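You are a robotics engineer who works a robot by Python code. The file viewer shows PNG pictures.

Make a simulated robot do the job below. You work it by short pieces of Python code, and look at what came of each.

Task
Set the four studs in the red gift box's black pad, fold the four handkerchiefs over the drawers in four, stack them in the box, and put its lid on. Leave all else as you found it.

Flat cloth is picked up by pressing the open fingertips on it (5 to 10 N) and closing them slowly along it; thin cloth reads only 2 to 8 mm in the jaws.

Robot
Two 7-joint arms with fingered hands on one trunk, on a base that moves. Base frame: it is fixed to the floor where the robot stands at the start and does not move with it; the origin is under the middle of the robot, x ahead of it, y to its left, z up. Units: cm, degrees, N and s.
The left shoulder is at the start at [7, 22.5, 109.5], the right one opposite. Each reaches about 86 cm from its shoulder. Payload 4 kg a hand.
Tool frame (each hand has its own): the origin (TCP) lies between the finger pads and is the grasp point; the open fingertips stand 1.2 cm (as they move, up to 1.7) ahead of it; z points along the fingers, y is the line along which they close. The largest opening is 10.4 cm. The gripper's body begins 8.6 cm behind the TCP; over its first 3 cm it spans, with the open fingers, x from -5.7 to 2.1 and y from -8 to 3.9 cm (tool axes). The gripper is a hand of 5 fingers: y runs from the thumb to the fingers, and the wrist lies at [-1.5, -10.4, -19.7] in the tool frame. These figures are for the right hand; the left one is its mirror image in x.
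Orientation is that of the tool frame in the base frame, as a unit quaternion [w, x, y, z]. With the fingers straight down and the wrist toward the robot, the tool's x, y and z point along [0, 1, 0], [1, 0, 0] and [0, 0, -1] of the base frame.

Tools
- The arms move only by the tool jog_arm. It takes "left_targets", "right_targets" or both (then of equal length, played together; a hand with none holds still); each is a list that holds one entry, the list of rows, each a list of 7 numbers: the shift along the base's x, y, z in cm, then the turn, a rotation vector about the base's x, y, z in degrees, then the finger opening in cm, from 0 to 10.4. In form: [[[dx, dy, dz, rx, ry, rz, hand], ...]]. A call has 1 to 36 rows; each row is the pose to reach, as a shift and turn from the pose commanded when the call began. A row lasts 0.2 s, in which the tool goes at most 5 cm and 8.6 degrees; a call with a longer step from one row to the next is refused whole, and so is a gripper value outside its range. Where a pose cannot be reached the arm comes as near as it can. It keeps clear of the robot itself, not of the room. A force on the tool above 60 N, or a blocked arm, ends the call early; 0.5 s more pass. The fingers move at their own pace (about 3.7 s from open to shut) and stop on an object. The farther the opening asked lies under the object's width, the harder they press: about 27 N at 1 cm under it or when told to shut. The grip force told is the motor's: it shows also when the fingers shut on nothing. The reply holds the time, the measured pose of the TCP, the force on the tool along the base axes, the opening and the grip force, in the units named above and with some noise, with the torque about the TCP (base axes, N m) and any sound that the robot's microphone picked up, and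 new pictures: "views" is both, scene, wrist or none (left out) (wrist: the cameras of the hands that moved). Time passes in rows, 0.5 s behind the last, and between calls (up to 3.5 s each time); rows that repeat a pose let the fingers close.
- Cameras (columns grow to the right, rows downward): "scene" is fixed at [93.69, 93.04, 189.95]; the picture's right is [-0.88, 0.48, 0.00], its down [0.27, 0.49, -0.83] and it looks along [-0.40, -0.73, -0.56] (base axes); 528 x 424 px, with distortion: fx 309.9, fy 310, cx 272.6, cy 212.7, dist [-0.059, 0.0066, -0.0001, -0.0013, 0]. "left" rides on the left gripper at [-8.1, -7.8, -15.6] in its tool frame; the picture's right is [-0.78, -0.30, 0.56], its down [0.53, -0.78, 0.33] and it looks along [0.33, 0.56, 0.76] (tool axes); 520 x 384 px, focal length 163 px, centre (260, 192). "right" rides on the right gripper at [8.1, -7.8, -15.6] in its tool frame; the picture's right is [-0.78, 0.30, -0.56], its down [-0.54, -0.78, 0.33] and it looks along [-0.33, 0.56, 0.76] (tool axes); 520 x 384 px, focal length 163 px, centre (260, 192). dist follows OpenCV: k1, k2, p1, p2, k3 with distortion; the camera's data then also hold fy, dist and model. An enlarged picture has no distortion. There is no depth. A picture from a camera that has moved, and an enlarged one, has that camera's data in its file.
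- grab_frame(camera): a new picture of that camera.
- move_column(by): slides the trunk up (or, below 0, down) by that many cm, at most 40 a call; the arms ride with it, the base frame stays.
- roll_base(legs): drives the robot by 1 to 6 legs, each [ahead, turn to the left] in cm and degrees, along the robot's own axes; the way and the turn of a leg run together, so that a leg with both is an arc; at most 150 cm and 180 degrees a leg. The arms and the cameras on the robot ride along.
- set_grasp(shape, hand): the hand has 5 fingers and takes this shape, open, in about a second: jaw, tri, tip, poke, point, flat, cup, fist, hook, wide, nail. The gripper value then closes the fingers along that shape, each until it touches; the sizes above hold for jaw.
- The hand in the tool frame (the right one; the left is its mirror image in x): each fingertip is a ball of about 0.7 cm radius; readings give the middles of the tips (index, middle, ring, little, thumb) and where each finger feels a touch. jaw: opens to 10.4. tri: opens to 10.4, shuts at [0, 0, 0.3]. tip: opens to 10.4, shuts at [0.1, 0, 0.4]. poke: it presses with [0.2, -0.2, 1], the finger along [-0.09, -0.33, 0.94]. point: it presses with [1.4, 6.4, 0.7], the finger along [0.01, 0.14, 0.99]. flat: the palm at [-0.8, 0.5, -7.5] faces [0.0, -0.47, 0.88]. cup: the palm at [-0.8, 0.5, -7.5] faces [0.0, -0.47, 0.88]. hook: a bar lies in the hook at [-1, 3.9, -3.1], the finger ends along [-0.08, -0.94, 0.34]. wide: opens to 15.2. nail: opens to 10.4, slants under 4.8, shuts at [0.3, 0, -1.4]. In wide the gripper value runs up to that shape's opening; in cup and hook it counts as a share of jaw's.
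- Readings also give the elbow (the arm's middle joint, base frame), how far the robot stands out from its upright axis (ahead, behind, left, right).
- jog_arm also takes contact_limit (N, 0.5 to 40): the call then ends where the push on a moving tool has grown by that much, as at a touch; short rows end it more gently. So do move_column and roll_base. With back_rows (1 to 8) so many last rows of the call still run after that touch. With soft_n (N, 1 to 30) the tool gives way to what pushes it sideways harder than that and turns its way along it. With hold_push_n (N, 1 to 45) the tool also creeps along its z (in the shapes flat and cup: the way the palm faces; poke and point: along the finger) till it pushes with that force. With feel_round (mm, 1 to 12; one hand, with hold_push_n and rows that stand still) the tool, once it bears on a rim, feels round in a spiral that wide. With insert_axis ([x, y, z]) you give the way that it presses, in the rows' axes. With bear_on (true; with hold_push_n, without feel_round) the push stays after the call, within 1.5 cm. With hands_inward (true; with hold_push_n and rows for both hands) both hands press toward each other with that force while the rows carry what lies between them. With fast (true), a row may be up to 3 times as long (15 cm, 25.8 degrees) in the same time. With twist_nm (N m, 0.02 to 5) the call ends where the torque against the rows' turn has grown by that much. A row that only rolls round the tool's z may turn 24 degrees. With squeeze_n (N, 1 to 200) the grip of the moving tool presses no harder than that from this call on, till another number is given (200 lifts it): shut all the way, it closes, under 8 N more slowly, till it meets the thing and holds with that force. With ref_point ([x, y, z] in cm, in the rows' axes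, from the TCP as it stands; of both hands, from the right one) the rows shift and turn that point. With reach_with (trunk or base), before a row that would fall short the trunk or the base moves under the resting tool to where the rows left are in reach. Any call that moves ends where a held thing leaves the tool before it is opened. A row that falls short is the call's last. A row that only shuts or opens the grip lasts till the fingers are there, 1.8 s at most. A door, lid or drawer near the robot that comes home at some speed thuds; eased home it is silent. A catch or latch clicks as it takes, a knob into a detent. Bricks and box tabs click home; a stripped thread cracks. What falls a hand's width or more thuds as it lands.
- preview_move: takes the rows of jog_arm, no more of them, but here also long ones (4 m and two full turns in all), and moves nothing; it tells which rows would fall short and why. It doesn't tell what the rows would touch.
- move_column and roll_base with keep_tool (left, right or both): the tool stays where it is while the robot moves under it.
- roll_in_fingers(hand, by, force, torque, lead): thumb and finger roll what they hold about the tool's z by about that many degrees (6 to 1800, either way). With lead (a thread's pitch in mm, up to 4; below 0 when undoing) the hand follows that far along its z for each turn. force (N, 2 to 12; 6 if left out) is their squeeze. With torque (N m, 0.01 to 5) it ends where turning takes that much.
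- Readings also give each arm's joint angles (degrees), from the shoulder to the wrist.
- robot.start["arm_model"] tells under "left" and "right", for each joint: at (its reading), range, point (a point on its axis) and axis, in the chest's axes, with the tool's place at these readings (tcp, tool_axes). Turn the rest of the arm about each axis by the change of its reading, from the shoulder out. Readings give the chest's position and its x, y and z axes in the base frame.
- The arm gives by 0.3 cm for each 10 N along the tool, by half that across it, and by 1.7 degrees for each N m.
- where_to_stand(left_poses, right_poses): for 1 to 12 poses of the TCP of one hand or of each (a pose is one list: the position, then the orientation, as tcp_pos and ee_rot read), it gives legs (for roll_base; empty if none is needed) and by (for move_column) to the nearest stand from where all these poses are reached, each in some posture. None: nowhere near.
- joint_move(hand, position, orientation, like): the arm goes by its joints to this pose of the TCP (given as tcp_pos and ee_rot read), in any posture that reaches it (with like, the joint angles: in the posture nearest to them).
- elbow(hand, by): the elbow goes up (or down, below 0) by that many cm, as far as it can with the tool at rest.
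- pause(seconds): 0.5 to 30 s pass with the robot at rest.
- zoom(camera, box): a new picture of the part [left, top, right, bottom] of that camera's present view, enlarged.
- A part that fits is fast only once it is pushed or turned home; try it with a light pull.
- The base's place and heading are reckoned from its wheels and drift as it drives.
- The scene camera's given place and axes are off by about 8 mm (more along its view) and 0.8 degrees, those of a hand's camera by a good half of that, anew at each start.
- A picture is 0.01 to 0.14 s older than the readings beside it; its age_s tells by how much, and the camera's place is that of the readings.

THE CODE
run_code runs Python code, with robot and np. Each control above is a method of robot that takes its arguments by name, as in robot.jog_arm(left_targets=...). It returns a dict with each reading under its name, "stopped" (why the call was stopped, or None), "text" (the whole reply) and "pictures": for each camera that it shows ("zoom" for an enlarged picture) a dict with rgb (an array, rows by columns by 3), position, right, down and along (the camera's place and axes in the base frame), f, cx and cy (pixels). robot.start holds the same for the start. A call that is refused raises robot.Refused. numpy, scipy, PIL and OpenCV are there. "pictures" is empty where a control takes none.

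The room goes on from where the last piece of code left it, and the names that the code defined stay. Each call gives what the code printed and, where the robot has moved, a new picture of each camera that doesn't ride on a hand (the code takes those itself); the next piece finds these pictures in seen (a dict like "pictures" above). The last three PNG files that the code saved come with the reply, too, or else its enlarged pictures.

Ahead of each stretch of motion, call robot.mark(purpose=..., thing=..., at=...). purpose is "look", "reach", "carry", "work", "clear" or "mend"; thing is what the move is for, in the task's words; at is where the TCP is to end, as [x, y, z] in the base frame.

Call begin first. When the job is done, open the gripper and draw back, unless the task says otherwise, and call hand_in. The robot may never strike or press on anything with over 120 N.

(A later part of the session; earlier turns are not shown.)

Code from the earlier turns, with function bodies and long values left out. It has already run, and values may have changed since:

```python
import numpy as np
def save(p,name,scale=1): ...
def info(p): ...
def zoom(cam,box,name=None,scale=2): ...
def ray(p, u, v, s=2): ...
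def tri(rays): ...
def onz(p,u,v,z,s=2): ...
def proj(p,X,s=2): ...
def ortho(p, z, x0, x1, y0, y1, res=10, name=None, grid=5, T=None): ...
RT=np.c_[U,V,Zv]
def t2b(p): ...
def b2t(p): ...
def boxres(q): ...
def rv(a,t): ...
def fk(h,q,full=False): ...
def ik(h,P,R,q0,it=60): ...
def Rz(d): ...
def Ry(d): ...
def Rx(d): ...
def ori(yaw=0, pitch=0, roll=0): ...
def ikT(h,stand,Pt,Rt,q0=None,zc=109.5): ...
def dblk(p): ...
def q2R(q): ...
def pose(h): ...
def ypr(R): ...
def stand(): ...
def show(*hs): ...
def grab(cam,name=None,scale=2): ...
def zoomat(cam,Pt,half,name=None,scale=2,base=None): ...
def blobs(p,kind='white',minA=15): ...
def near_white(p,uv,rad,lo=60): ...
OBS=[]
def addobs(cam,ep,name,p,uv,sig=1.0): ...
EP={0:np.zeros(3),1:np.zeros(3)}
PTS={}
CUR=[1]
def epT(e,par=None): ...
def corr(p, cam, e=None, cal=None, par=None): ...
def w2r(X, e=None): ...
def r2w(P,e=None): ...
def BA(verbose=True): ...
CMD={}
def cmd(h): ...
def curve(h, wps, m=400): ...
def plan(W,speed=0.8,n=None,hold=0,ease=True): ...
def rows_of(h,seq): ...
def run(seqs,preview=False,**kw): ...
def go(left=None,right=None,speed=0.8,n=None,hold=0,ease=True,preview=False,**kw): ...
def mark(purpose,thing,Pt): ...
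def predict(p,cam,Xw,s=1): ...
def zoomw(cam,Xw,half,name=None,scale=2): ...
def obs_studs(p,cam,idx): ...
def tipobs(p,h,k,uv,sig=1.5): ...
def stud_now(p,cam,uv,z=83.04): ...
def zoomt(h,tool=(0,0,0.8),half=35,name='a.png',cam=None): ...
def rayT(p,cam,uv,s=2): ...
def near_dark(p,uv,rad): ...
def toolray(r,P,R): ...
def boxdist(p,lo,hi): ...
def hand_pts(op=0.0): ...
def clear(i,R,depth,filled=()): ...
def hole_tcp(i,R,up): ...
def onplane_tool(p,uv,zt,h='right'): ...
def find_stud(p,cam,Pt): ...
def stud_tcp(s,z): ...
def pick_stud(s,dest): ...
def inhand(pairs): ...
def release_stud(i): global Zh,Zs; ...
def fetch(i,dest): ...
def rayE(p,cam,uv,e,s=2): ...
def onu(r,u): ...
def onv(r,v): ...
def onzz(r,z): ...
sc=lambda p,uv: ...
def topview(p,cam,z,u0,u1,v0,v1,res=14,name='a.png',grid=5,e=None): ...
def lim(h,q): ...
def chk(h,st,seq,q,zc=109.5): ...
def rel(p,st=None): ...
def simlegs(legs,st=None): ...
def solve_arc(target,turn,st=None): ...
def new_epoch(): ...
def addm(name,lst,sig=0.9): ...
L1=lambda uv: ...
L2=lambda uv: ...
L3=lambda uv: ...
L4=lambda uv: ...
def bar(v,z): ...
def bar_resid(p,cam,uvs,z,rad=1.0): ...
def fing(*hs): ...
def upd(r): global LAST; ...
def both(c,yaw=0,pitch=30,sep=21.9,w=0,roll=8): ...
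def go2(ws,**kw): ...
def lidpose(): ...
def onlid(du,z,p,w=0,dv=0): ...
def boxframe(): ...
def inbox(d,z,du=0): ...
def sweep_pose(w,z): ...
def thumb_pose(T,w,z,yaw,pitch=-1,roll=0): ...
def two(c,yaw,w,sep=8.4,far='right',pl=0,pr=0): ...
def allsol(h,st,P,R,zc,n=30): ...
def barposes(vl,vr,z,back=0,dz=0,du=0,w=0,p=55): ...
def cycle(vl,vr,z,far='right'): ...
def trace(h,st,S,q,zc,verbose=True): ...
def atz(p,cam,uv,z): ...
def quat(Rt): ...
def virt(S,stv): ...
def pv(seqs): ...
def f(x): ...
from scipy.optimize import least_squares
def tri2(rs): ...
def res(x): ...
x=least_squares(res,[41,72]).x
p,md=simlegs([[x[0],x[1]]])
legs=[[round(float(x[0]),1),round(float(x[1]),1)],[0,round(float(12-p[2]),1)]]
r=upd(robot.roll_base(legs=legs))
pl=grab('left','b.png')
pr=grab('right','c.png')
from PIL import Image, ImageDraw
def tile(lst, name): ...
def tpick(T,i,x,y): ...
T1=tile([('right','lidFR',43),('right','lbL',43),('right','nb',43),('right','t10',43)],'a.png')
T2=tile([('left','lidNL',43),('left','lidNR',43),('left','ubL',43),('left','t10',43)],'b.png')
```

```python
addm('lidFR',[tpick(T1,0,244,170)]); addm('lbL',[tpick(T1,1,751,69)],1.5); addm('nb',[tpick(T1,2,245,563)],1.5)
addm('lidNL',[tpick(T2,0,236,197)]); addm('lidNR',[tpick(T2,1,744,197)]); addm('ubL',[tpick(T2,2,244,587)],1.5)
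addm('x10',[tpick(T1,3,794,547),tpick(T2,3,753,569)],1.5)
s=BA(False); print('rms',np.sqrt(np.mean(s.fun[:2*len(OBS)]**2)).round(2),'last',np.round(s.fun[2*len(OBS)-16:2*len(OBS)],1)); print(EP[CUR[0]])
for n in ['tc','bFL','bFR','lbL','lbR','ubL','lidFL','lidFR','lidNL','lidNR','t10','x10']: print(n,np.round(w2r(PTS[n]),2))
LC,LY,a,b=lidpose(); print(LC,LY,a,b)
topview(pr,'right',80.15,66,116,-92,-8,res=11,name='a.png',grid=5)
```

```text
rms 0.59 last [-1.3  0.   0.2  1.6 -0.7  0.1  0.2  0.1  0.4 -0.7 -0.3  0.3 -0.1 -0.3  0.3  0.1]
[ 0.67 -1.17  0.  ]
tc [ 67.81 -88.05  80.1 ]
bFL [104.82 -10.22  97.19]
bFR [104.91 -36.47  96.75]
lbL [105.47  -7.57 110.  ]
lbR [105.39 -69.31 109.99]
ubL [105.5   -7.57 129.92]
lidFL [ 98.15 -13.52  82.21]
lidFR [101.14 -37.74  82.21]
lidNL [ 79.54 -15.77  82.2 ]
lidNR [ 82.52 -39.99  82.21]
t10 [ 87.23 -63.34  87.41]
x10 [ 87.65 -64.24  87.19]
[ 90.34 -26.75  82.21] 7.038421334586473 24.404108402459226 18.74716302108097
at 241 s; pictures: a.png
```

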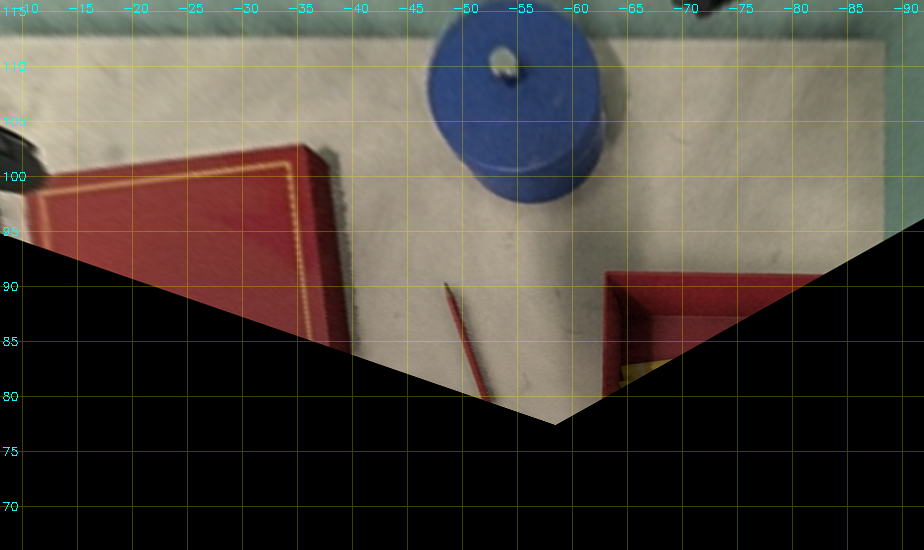

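```python
def frontview(p,cam,u,v0,v1,z0,z1,res,name):
    import cv2
    q=corr(p,cam,CUR[0]); vs=np.arange(v1,v0,-1/res); zs=np.arange(z1,z0,-1/res)
    V,Z=np.meshgrid(vs,zs); Pt=np.stack([np.full_like(V,u),V,Z],-1).reshape(-1,3)
    Re,te=epT(CUR[0]); Xw=Pt@(Re@RT).T+te; D=Xw-np.array(q['position'])
    zc=D@np.array(q['along']); mx=(q['f']*(D@np.array(q['right']))/zc+q['cx']-0.5).reshape(V.shape).astype(np.float32); my=(q['f']*(D@np.array(q['down']))/zc+q['cy']-0.5).reshape(V.shape).astype(np.float32)
    im=Image.fromarray(cv2.remap(np.array(p['rgb'],np.uint8),mx,my,cv2.INTER_CUBIC)); d=ImageDraw.Draw(im,'RGBA')
    for v in np.arange(np.ceil(v0/2)*2,v1,2): x=(v1-v)*res; d.line([x,0,x,im.size[1]],fill=(255,255,0,60)); d.text((x+2,2),'%d'%v,fill=(0,0,0))
    for z in np.arange(np.ceil(z0/5)*5,z1,5): y=(z1-z)*res; d.line([0,y,im.size[0],y],fill=(255,255,0,60)); d.text((2,y+2),'%d'%z,fill=(0,0,0))
    im.save(name)
frontview(pr,'right',104.3,-72,-6,94,134,16,'a.png')
frontview(pl,'left',104.3,-72,-6,94,134,16,'b.png')
BO=np.array([78.6,-64.1,0]); BY=-0.6
LC0=LC.copy(); LC=LC0+[-1.2,-1.0,0]
S=cycle(-12.55,-34.2,109.98,'left')
print(pv(virt(S,stand())))
```

```text
every row is in reach
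at 241 s; pictures: scene, a.png, b.png
```

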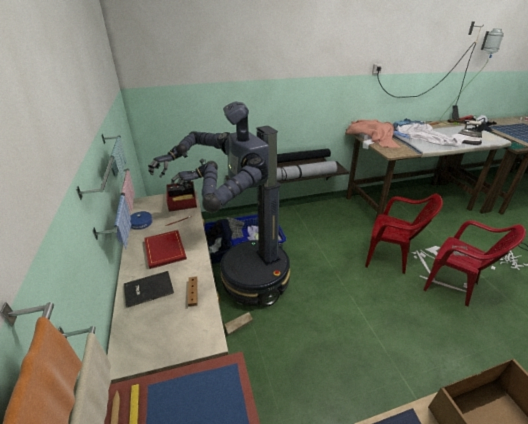

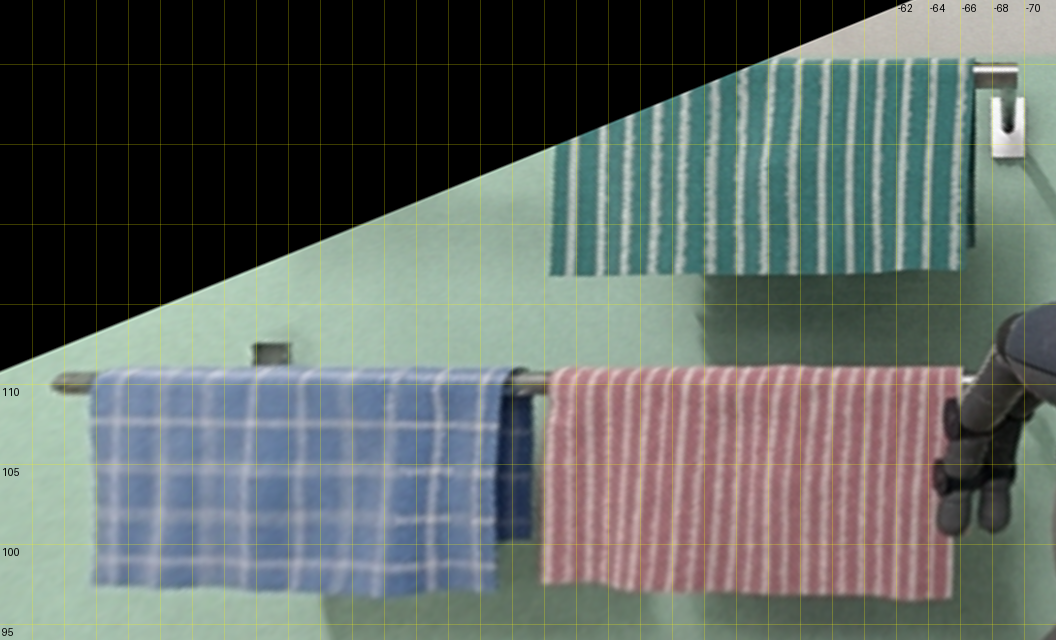

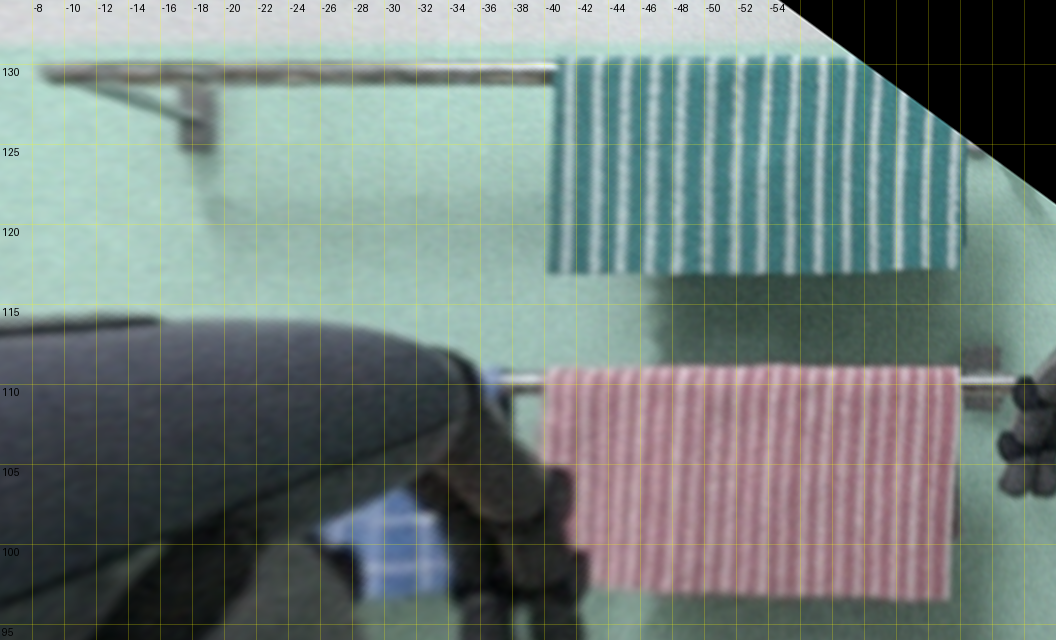

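```python
vl,vr,zb=-12.9,-34.6,109.98
PT=52
W=[barposes(vl-6,vr-6,zb,12,0,-2,4.2,48),barposes(vl,vr,zb,4.2,0,0,4.2,PT)]
print(go2(W,preview=True)[:200])
mark('reach','blue handkerchief',(W[-1][0][0]+W[-1][1][0])/2)
r=go2(W,speed=0.8); show('left','right')
pl=zoomw('left',r2w(bar(-14,108)),110); pr=zoomw('right',r2w(bar(-33,108)),110)
pl0=grab('left'); pr0=grab('right')
frontview(pl0,'left',104.4,-42,-6,94,114,28,'a.png'); frontview(pr0,'right',104.4,-42,-6,94,114,28,'b.png')
save(pr0,'c.png',2)
```

```text
every row is in reach
left fingertips at the last pose, as now bent (base frame): [[99.2, -34.9, 114.5], [99.7, -33.3, 114.3], [93.8, -29.4, 115.1], [93.7, -28.1, 115.3], [96.0, -33.2, 109.9]]
right f
t 245.0 stopped None stand [ 32.89 -60.83  12.6 ] chest z 115.31
  left [102.37 -12.34 112.41] ypr [-0.6 52.1 -7.9] w 4.11 grip 0.1 F [-0.54  0.6   1.  ] q [80.0, 53.7, -71.7, 70.9, 105.9, -9.1, -19.8]
  right [102.33 -35.09 112.39] ypr [-0.1 51.9  7.7] w 4.14 grip 0.0 F [-0.22  2.92 -0.2 ] q [87.7, -4.8, -85.0, 67.4, -2.6, -78.6, 90.6]
at 245 s; pictures: scene, a.png, b.png, c.png
```

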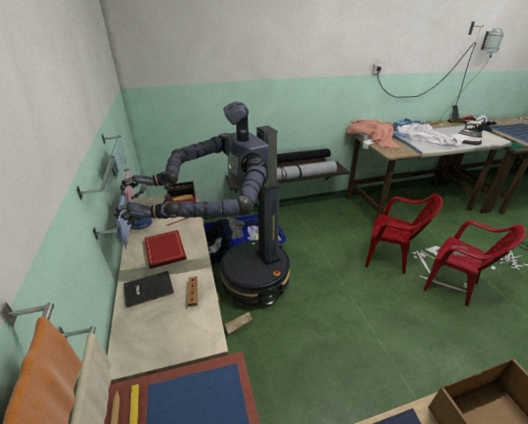

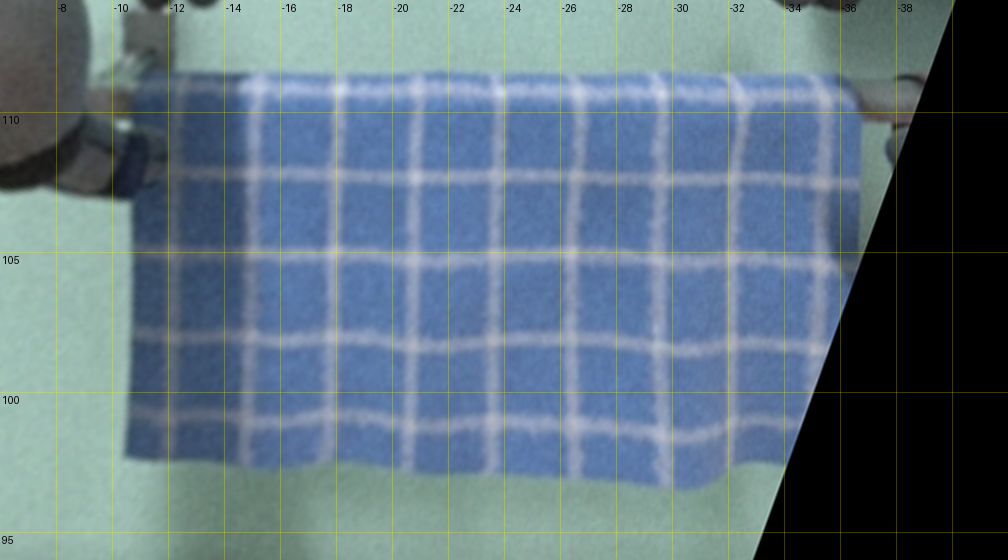

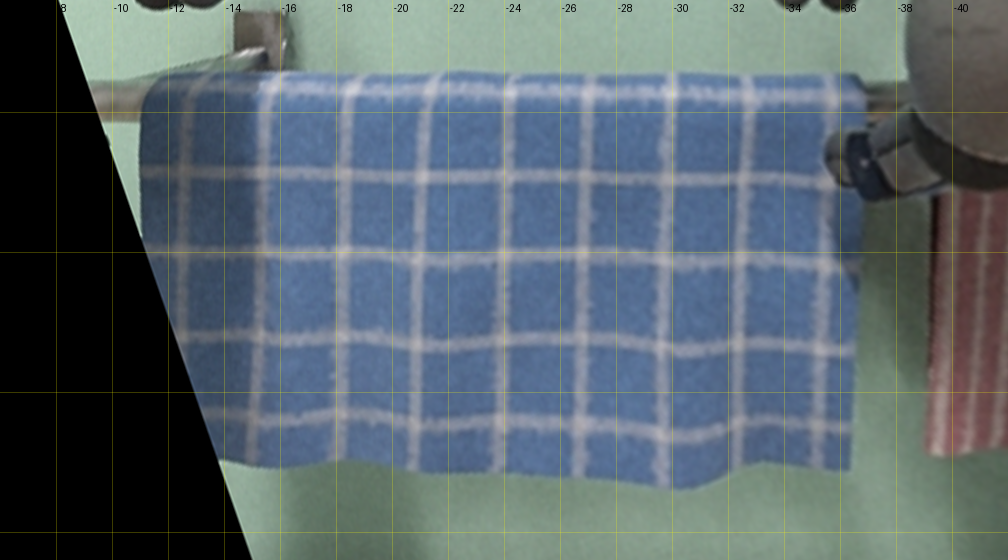

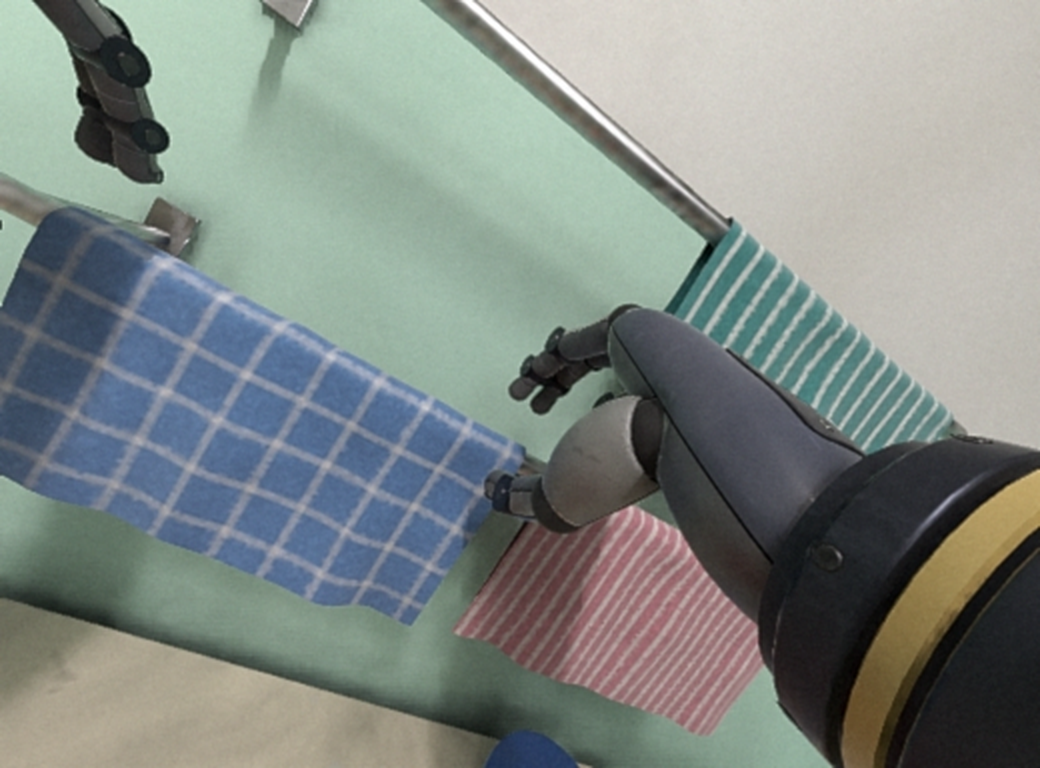

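```python
vl,vr=-13.0,-34.6
def tgrasp(name,vl,vr,zb,pl=52,pr=52):
    def bp(back,w,dz=0,du=0): return (barposes(vl,vr,zb,back,dz,du,w,pl)[0],barposes(vl,vr,zb,back,dz,du,w,pr)[1])
    mark('reach',name,bar((vl+vr)/2,zb))
    r=go2([bp(0,3.6)],n=6); show('left','right')
    if r['stopped']: return bp
    r=go2([bp(0,0)],n=1,hold=3,squeeze_n=5); show('left','right')
    mark('work',name,bp(3,0)[0][0]/2+bp(3,0)[1][0]/2)
    r=go2([bp(3,0)],n=14,squeeze_n=5); show('left','right')
    return bp
bp=tgrasp('blue handkerchief',vl,vr,zb)
a=zoomt('left',(0,0,0.8),60,'a.png',cam='right'); b=zoomt('right',(0,0,0.8),60,'b.png',cam='left')
```

```text
t 246.7 stopped None stand [ 32.9  -60.82  12.6 ] chest z 115.31
  left [105.64 -13.1  109.79] ypr [-0.6 52.1 -7.9] w 3.66 grip 0.1 F [-2.24  0.44  1.2 ] q [73.7, 45.7, -62.0, 62.2, 109.7, -11.7, -32.1]
  right [105.61 -34.59 109.84] ypr [-0.1 51.9  7.7] w 3.59 grip 0.2 F [-1.97  3.46  0.9 ] q [85.4, -7.4, -85.7, 57.5, -5.0, -71.1, 92.7]
t 249.6 stopped None stand [ 32.9  -60.82  12.6 ] chest z 115.31
  left [105.7  -13.12 109.91] ypr [-0.5 52.2 -8.1] w 0.55 grip 5.3 F [-1.02 -0.01  3.9 ] q [73.8, 45.7, -62.0, 62.2, 109.7, -11.7, -32.0]
  right [105.8  -34.7  109.92] ypr [-0.7 52.1  8. ] w 0.41 grip 4.7 F [3.9  3.29 3.2 ] q [85.5, -7.5, -85.7, 57.1, -5.3, -71.1, 92.9]
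t 252.9 stopped None stand [ 32.9  -60.82  12.6 ] chest z 115.06
  left [103.36 -12.66 111.64] ypr [-0.7 52.1 -8.1] w 0.41 grip 5.5 F [-0.98 -1.13 -0.6 ] q [78.1, 51.5, -68.8, 68.7, 105.2, -9.9, -21.3]
  right [103.35 -34.98 111.61] ypr [-0.3 52.1  7.8] w 0.3 grip 4.9 F [-1.12  4.26  0.2 ] q [87.4, -5.4, -85.5, 64.8, -2.8, -76.6, 91.4]
at 253 s; pictures: scene, a.png, b.png
```

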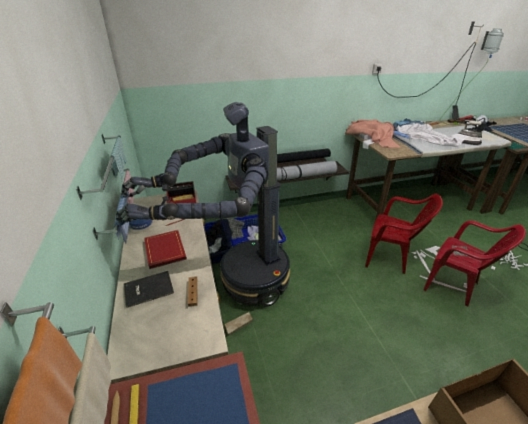

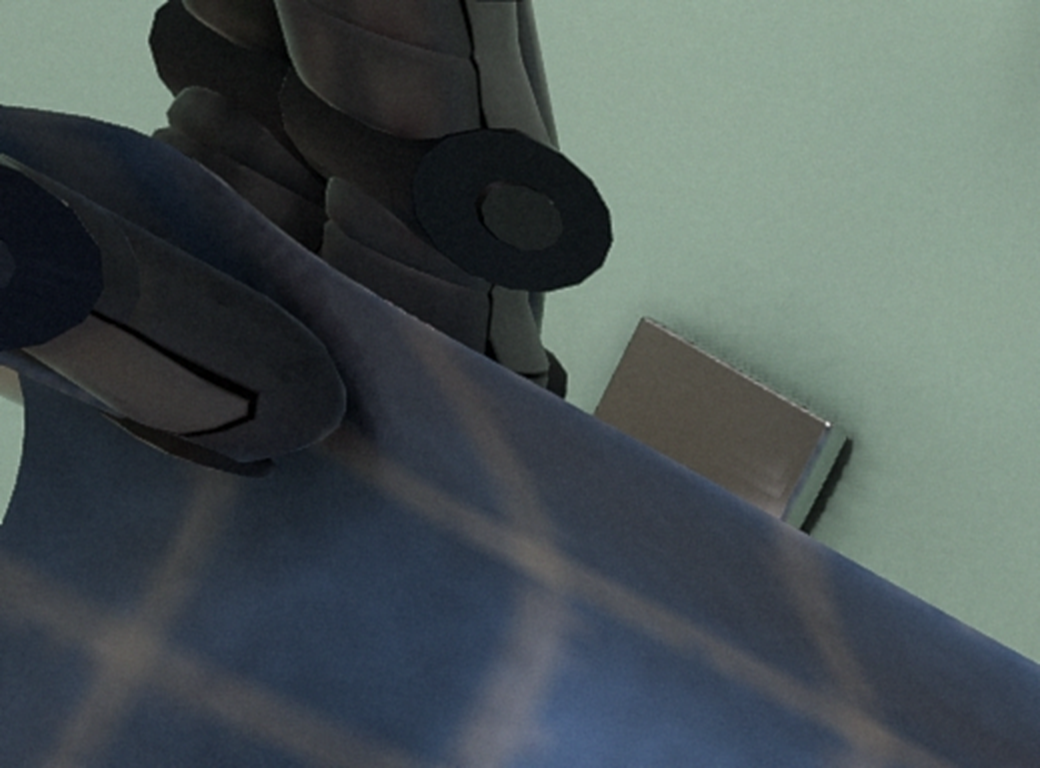

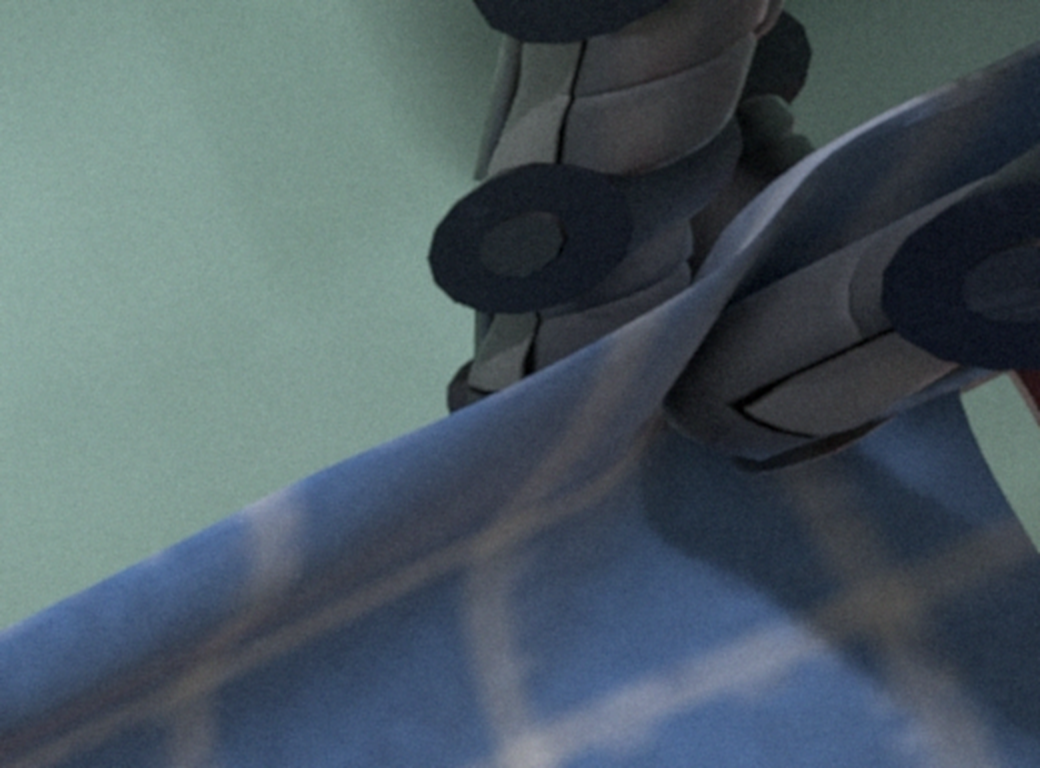

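```python
W=[bp(3,0,6,-2),bp(3,0,10.5,-6),onlid(5,33,38),onlid(7.5,22,31),onlid(8.3,13,28)]
print(go2(W,preview=True)[:200])
mark('carry','blue handkerchief',(W[-1][0][0]+W[-1][1][0])/2)
r=go2(W,speed=0.5,squeeze_n=10); show('left','right')
pl0=grab('left','a.png'); pr0=grab('right','b.png'); pz=zoom('scene',[100,190,220,286],'c.png')
```

```text
every row is in reach
left fingertips at the last pose, as now bent (base frame): [[91.3, -36.4, 95.4], [91.4, -34.7, 95.1], [87.6, -31.8, 100.3], [87.5, -30.6, 100.5], [90.2, -35.6, 94.8]]
right fing
t 257.8 stopped None stand [ 32.9  -60.82  12.6 ] chest z 115.28
  left [ 95.98 -15.72  95.22] ypr [ 6.8 28.4 -8. ] w 0.15 grip 9.9 F [-0.36 -0.69  2.2 ] q [79.0, 58.8, -88.3, 87.3, 42.7, -22.5, 54.3]
  right [ 98.69 -37.78  95.15] ypr [ 7.1 28.   8. ] w 0.15 grip 10.2 F [-1.43  2.86  1.3 ] q [80.0, 4.3, -90.5, 77.0, 15.3, -71.6, 93.0]
at 258 s; pictures: scene, a.png, b.png, c.png
```

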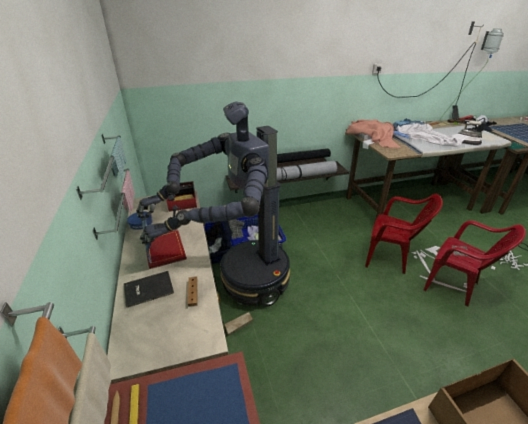

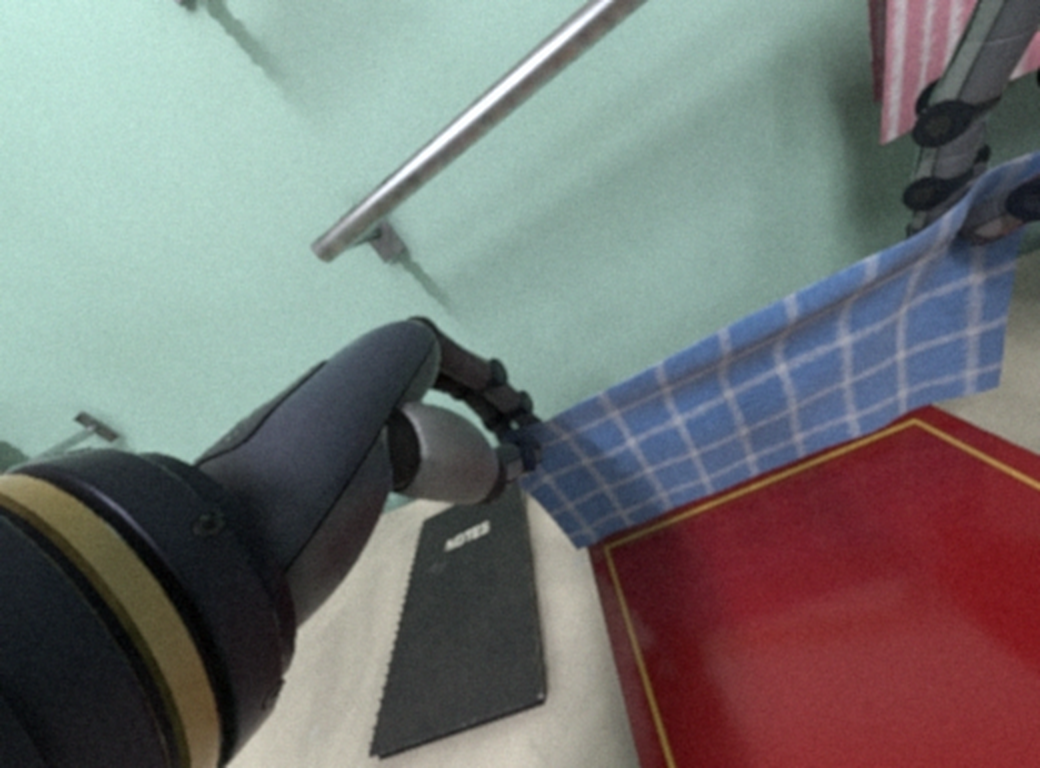

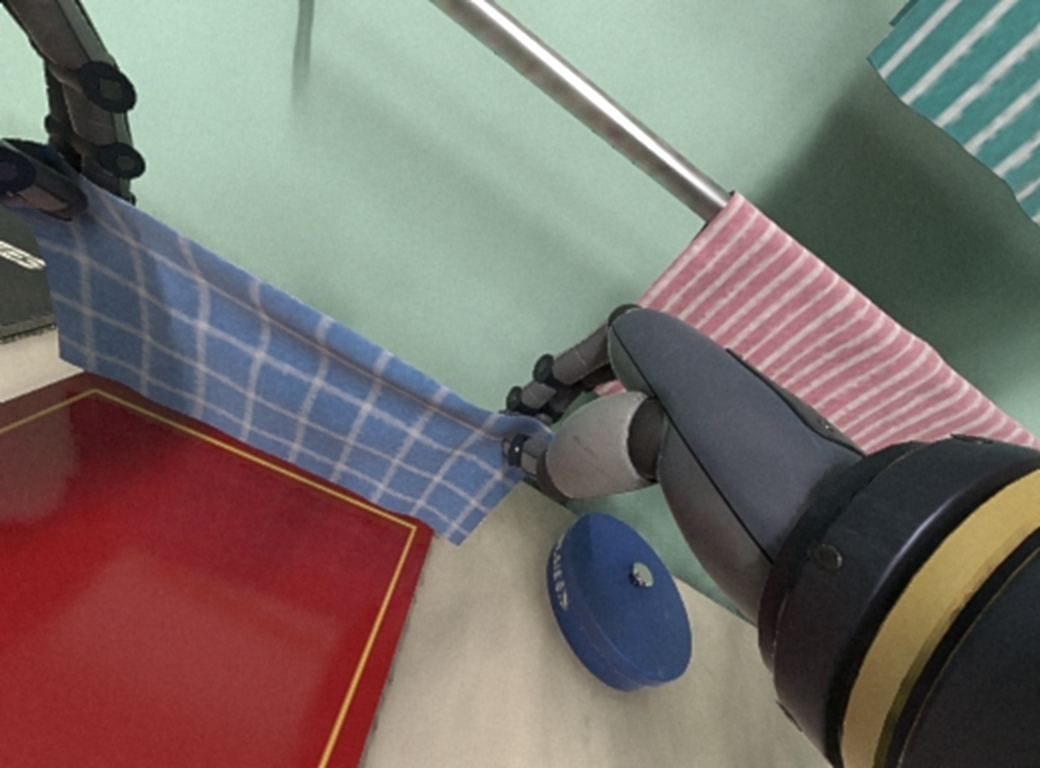

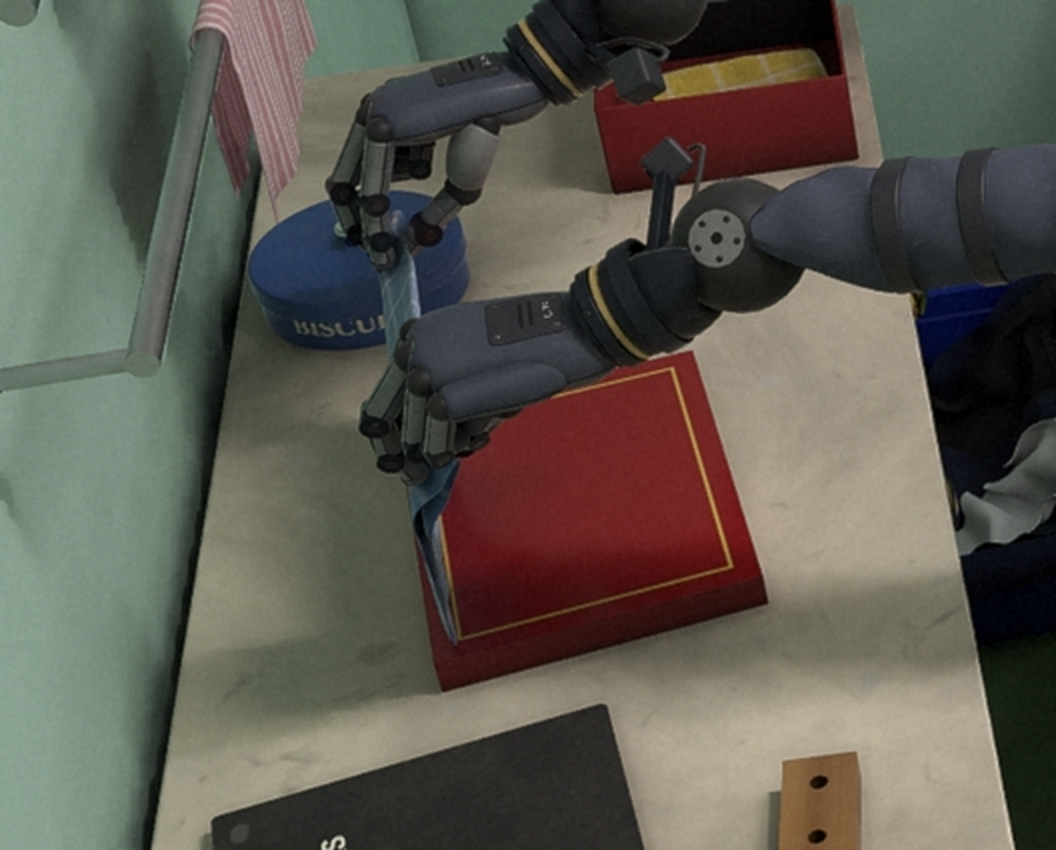

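```python
def lay(name):
    W=[onlid(6.6,10.6,27),onlid(1,5.8,23),onlid(-4.3,1.9,20)]
    t=go2(W+[onlid(-6,3.2,19,3.6),onlid(-7.5,7,16,4.2)],preview=True); assert t.startswith('every'),t
    mark('work',name,(W[-1][0][0]+W[-1][1][0])/2)
    r=go2(W,n=14); show('left','right'); assert not r['stopped']
    W=[onlid(-6,3.2,19,3.6),onlid(-7.5,7,16,4.2)]
    mark('clear',name,(W[-1][0][0]+W[-1][1][0])/2)
    r=go2([onlid(-4.3,1.9,20,3.2)],n=1)
    r=go2(W,speed=0.5); show('left','right')
lay('blue handkerchief')
pl0=grab('left'); pr0=grab('right','c.png')
topview(pl0,'left',82.5,78,102,-44,-12,res=28,name='a.png',grid=2); topview(pr0,'right',82.5,78,102,-44,-12,res=28,name='b.png',grid=2)
```

```text
t 261.2 stopped None stand [ 32.9  -60.82  12.6 ] chest z 115.29
  left [ 83.5  -17.22  84.08] ypr [ 6.9 20.1 -7.7] w 0.15 grip 10.2 F [-1.38 -1.22 -0.4 ] q [60.9, 71.2, -85.0, 105.0, 21.7, -24.7, 71.8]
  right [ 86.19 -39.35  84.13] ypr [ 7.  19.9  8. ] w 0.15 grip 10.1 F [0.19 1.98 1.1 ] q [68.9, 5.4, -96.3, 92.6, 10.7, -84.2, 103.4]
t 264.3 stopped None stand [ 32.89 -60.83  12.6 ] chest z 115.34
  left [ 80.31 -17.67  89.25] ypr [ 6.7 16.  -8. ] w 3.89 grip 0.0 F [-0.34  0.64 -0.5 ] q [69.9, 77.9, -86.7, 113.8, 41.5, -31.3, 57.5]
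  right [ 83.07 -39.74  89.23] ypr [ 7.  16.3  7.9] w 4.14 grip 0.1 F [-0.66  0.68 -0.3 ] q [72.2, 5.7, -91.1, 100.7, 18.3, -92.4, 100.7]
at 264 s; pictures: scene, c.png, a.png, b.png
```

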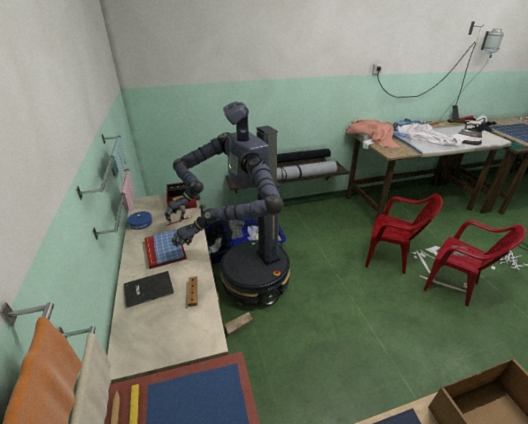

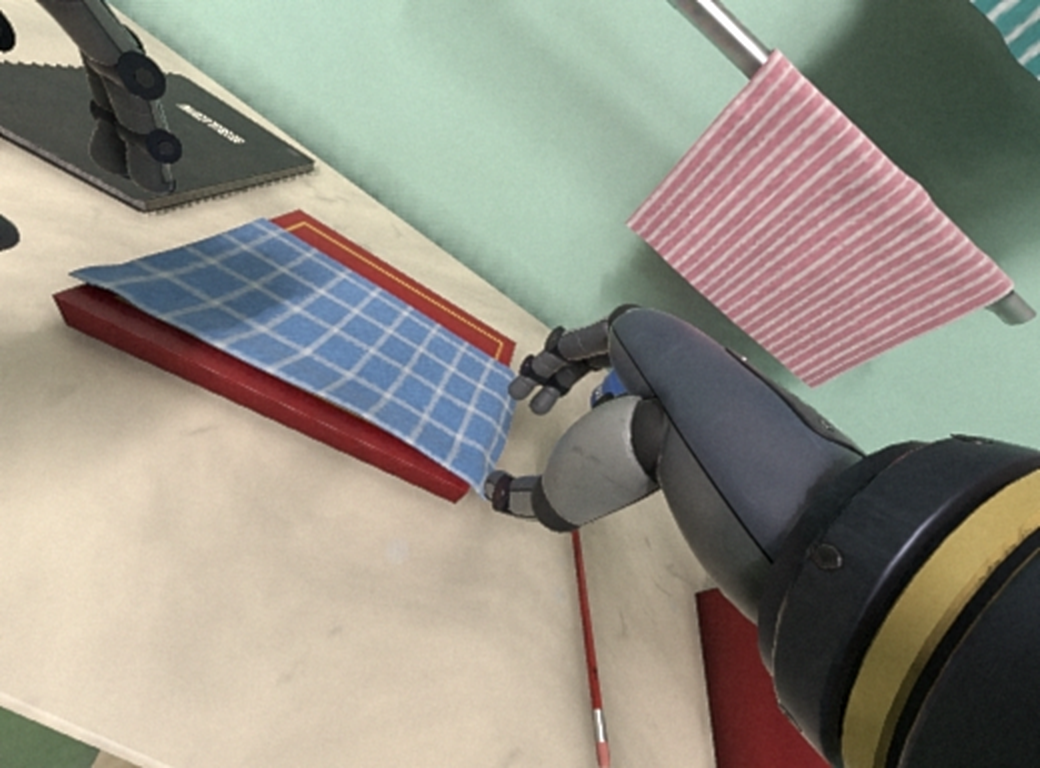

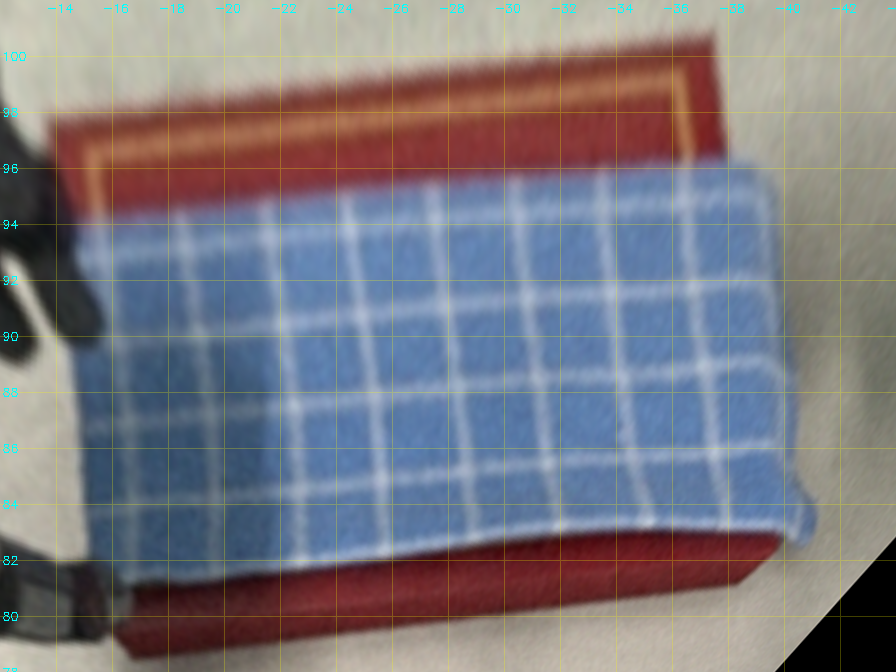

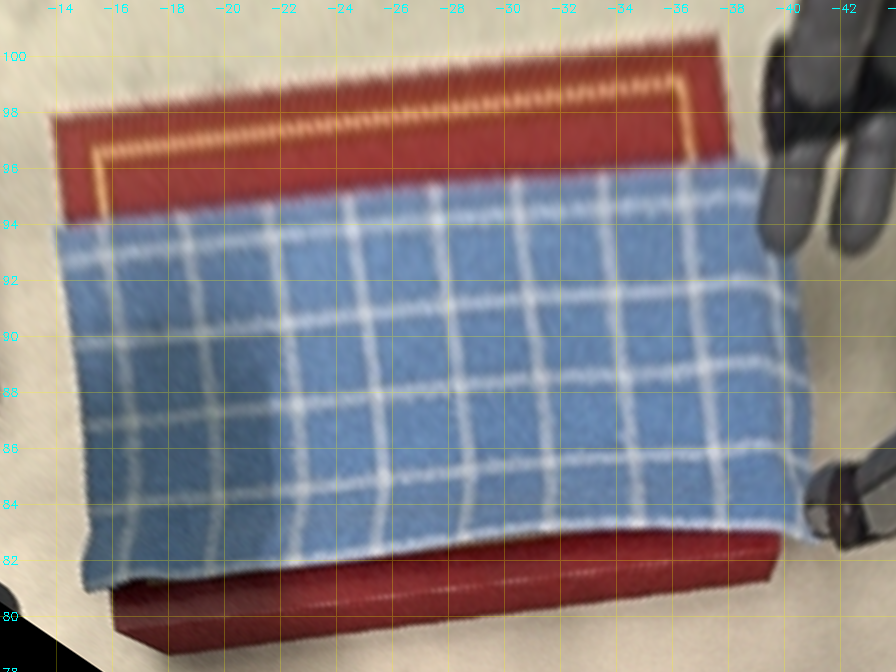

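```python
from scipy.spatial import cKDTree
def handpts(h,w):
    def bx(x0,x1,y0,y1,z0,z1):
        g=np.meshgrid(*[np.linspace(a,b,max(2,int((b-a)/0.8)+1)) for a,b in((x0,x1),(y0,y1),(z0,z1))]); return np.stack(g,-1).reshape(-1,3)
    def ball(c,r): 
        p=bx(-r,r,-r,r,-r,r); return p[np.linalg.norm(p,axis=1)<=r]+c
    P=[bx(-5.8,2.4,-5.2,3.9,-11.6,-8.6),bx(-1.9,1.7,w/2,max(w/2+2,4.2),-8.6,-1),bx(-1.7,1.5,w/2,w/2+1.4,-1,1.1),bx(-5.3,-1.7,-1.5,4.5,-8.6,-4),bx(-2,2.4,-5.2,-w/2-.5,-11,-3),bx(-.8,.8,-w/2-1.6,-w/2,-3,1),
       ball([-1.5,-5,-12.5],4),ball([-1.5,-7.7,-16],4.2),ball([-1.5,-10.4,-19.7],4.5),ball([8.1,-8.3,-16.3],2.5),ball([4.5,-7.5,-15.8],1.2)]
    P=np.vstack(P)
    if h=='left': P=P*[-1,1,1]
    return P
def hh(seqs):
    out=[]
    for (Pl,Rl,wl),(Pr,Rr,wr) in zip(seqs['left'],seqs['right']):
        out.append(cKDTree(handpts('left',wl)@Rl.T+Pl).query(handpts('right',wr)@Rr.T+Pr)[0].min())
    return np.round(out,1)
def plan2(ws,**kw): return plan({'left':[w[0] for w in ws],'right':[w[1] for w in ws]},**kw)
def two(c,yaw,w,sep=8.8,far='left',pl=1.5,pr=1.5,dv=0,dy=0):
    c=np.array(c,float); d=Rz(yaw)@np.array([sep/2,dv,0])
    return (c+d,ori(yaw-90+dy,pl),w),(c-d,ori(yaw+90-dy,pr,-6),w)
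C=np.array([89.05,-28.05,82.21]); CY=6.2
def to_pinch(C,CY,w=4.3):
    return [two(C+[-1.5,0,7],CY,w,7,dv=8,dy=45,pl=8,pr=8),two(C+[0,0,5.5],CY,w,9.6,dv=2.5,dy=8),two(C+[0,0,3.2],CY,w)]
W=to_pinch(C,CY); s=plan2(W,speed=0.75); print(hh(s)); print(pv(s))
```

```text
[ 6.2  7.2  8.6  9.9 11.1 12.3 11.8 10.9 10.2  9.1  7.6  5.5  3.6  2.6  1.9  1.6  1.5]
every row is in reach
at 264 s; pictures: scene
```

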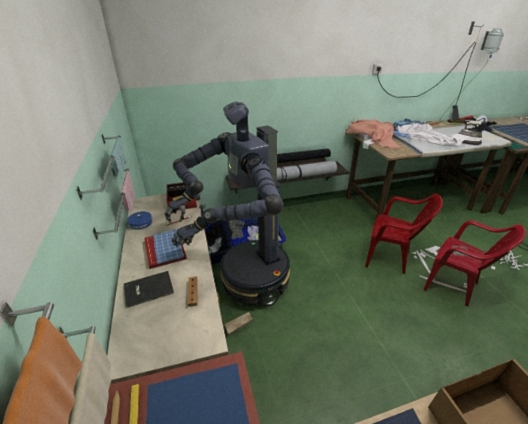

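```python
mark('reach','blue handkerchief',C+[0,0,3.2])
r=run(s); show('left','right'); print(r['stopped'])
pl0=grab('left','a.png'); pr0=grab('right','b.png'); pz=zoom('scene',[120,190,220,270],'c.png')
```

```text
t 268.2 stopped None stand [ 32.9  -60.82  12.6 ] chest z 115.33
  left [ 93.43 -27.61  85.41] ypr [-83.6   1.6  -0. ] w 3.96 grip 0.0 F [-0.15 -0.75 -0.1 ] q [78.3, 20.1, -81.1, 27.0, 119.6, -83.7, -94.3]
  right [ 84.64 -28.54  85.39] ypr [96.3  1.7 -5.7] w 4.14 grip 0.1 F [-0.46  0.72 -0.6 ] q [77.4, -7.8, -89.1, 51.8, 92.7, -47.4, -31.7]
None
at 268 s; pictures: scene, a.png, b.png, c.png
```

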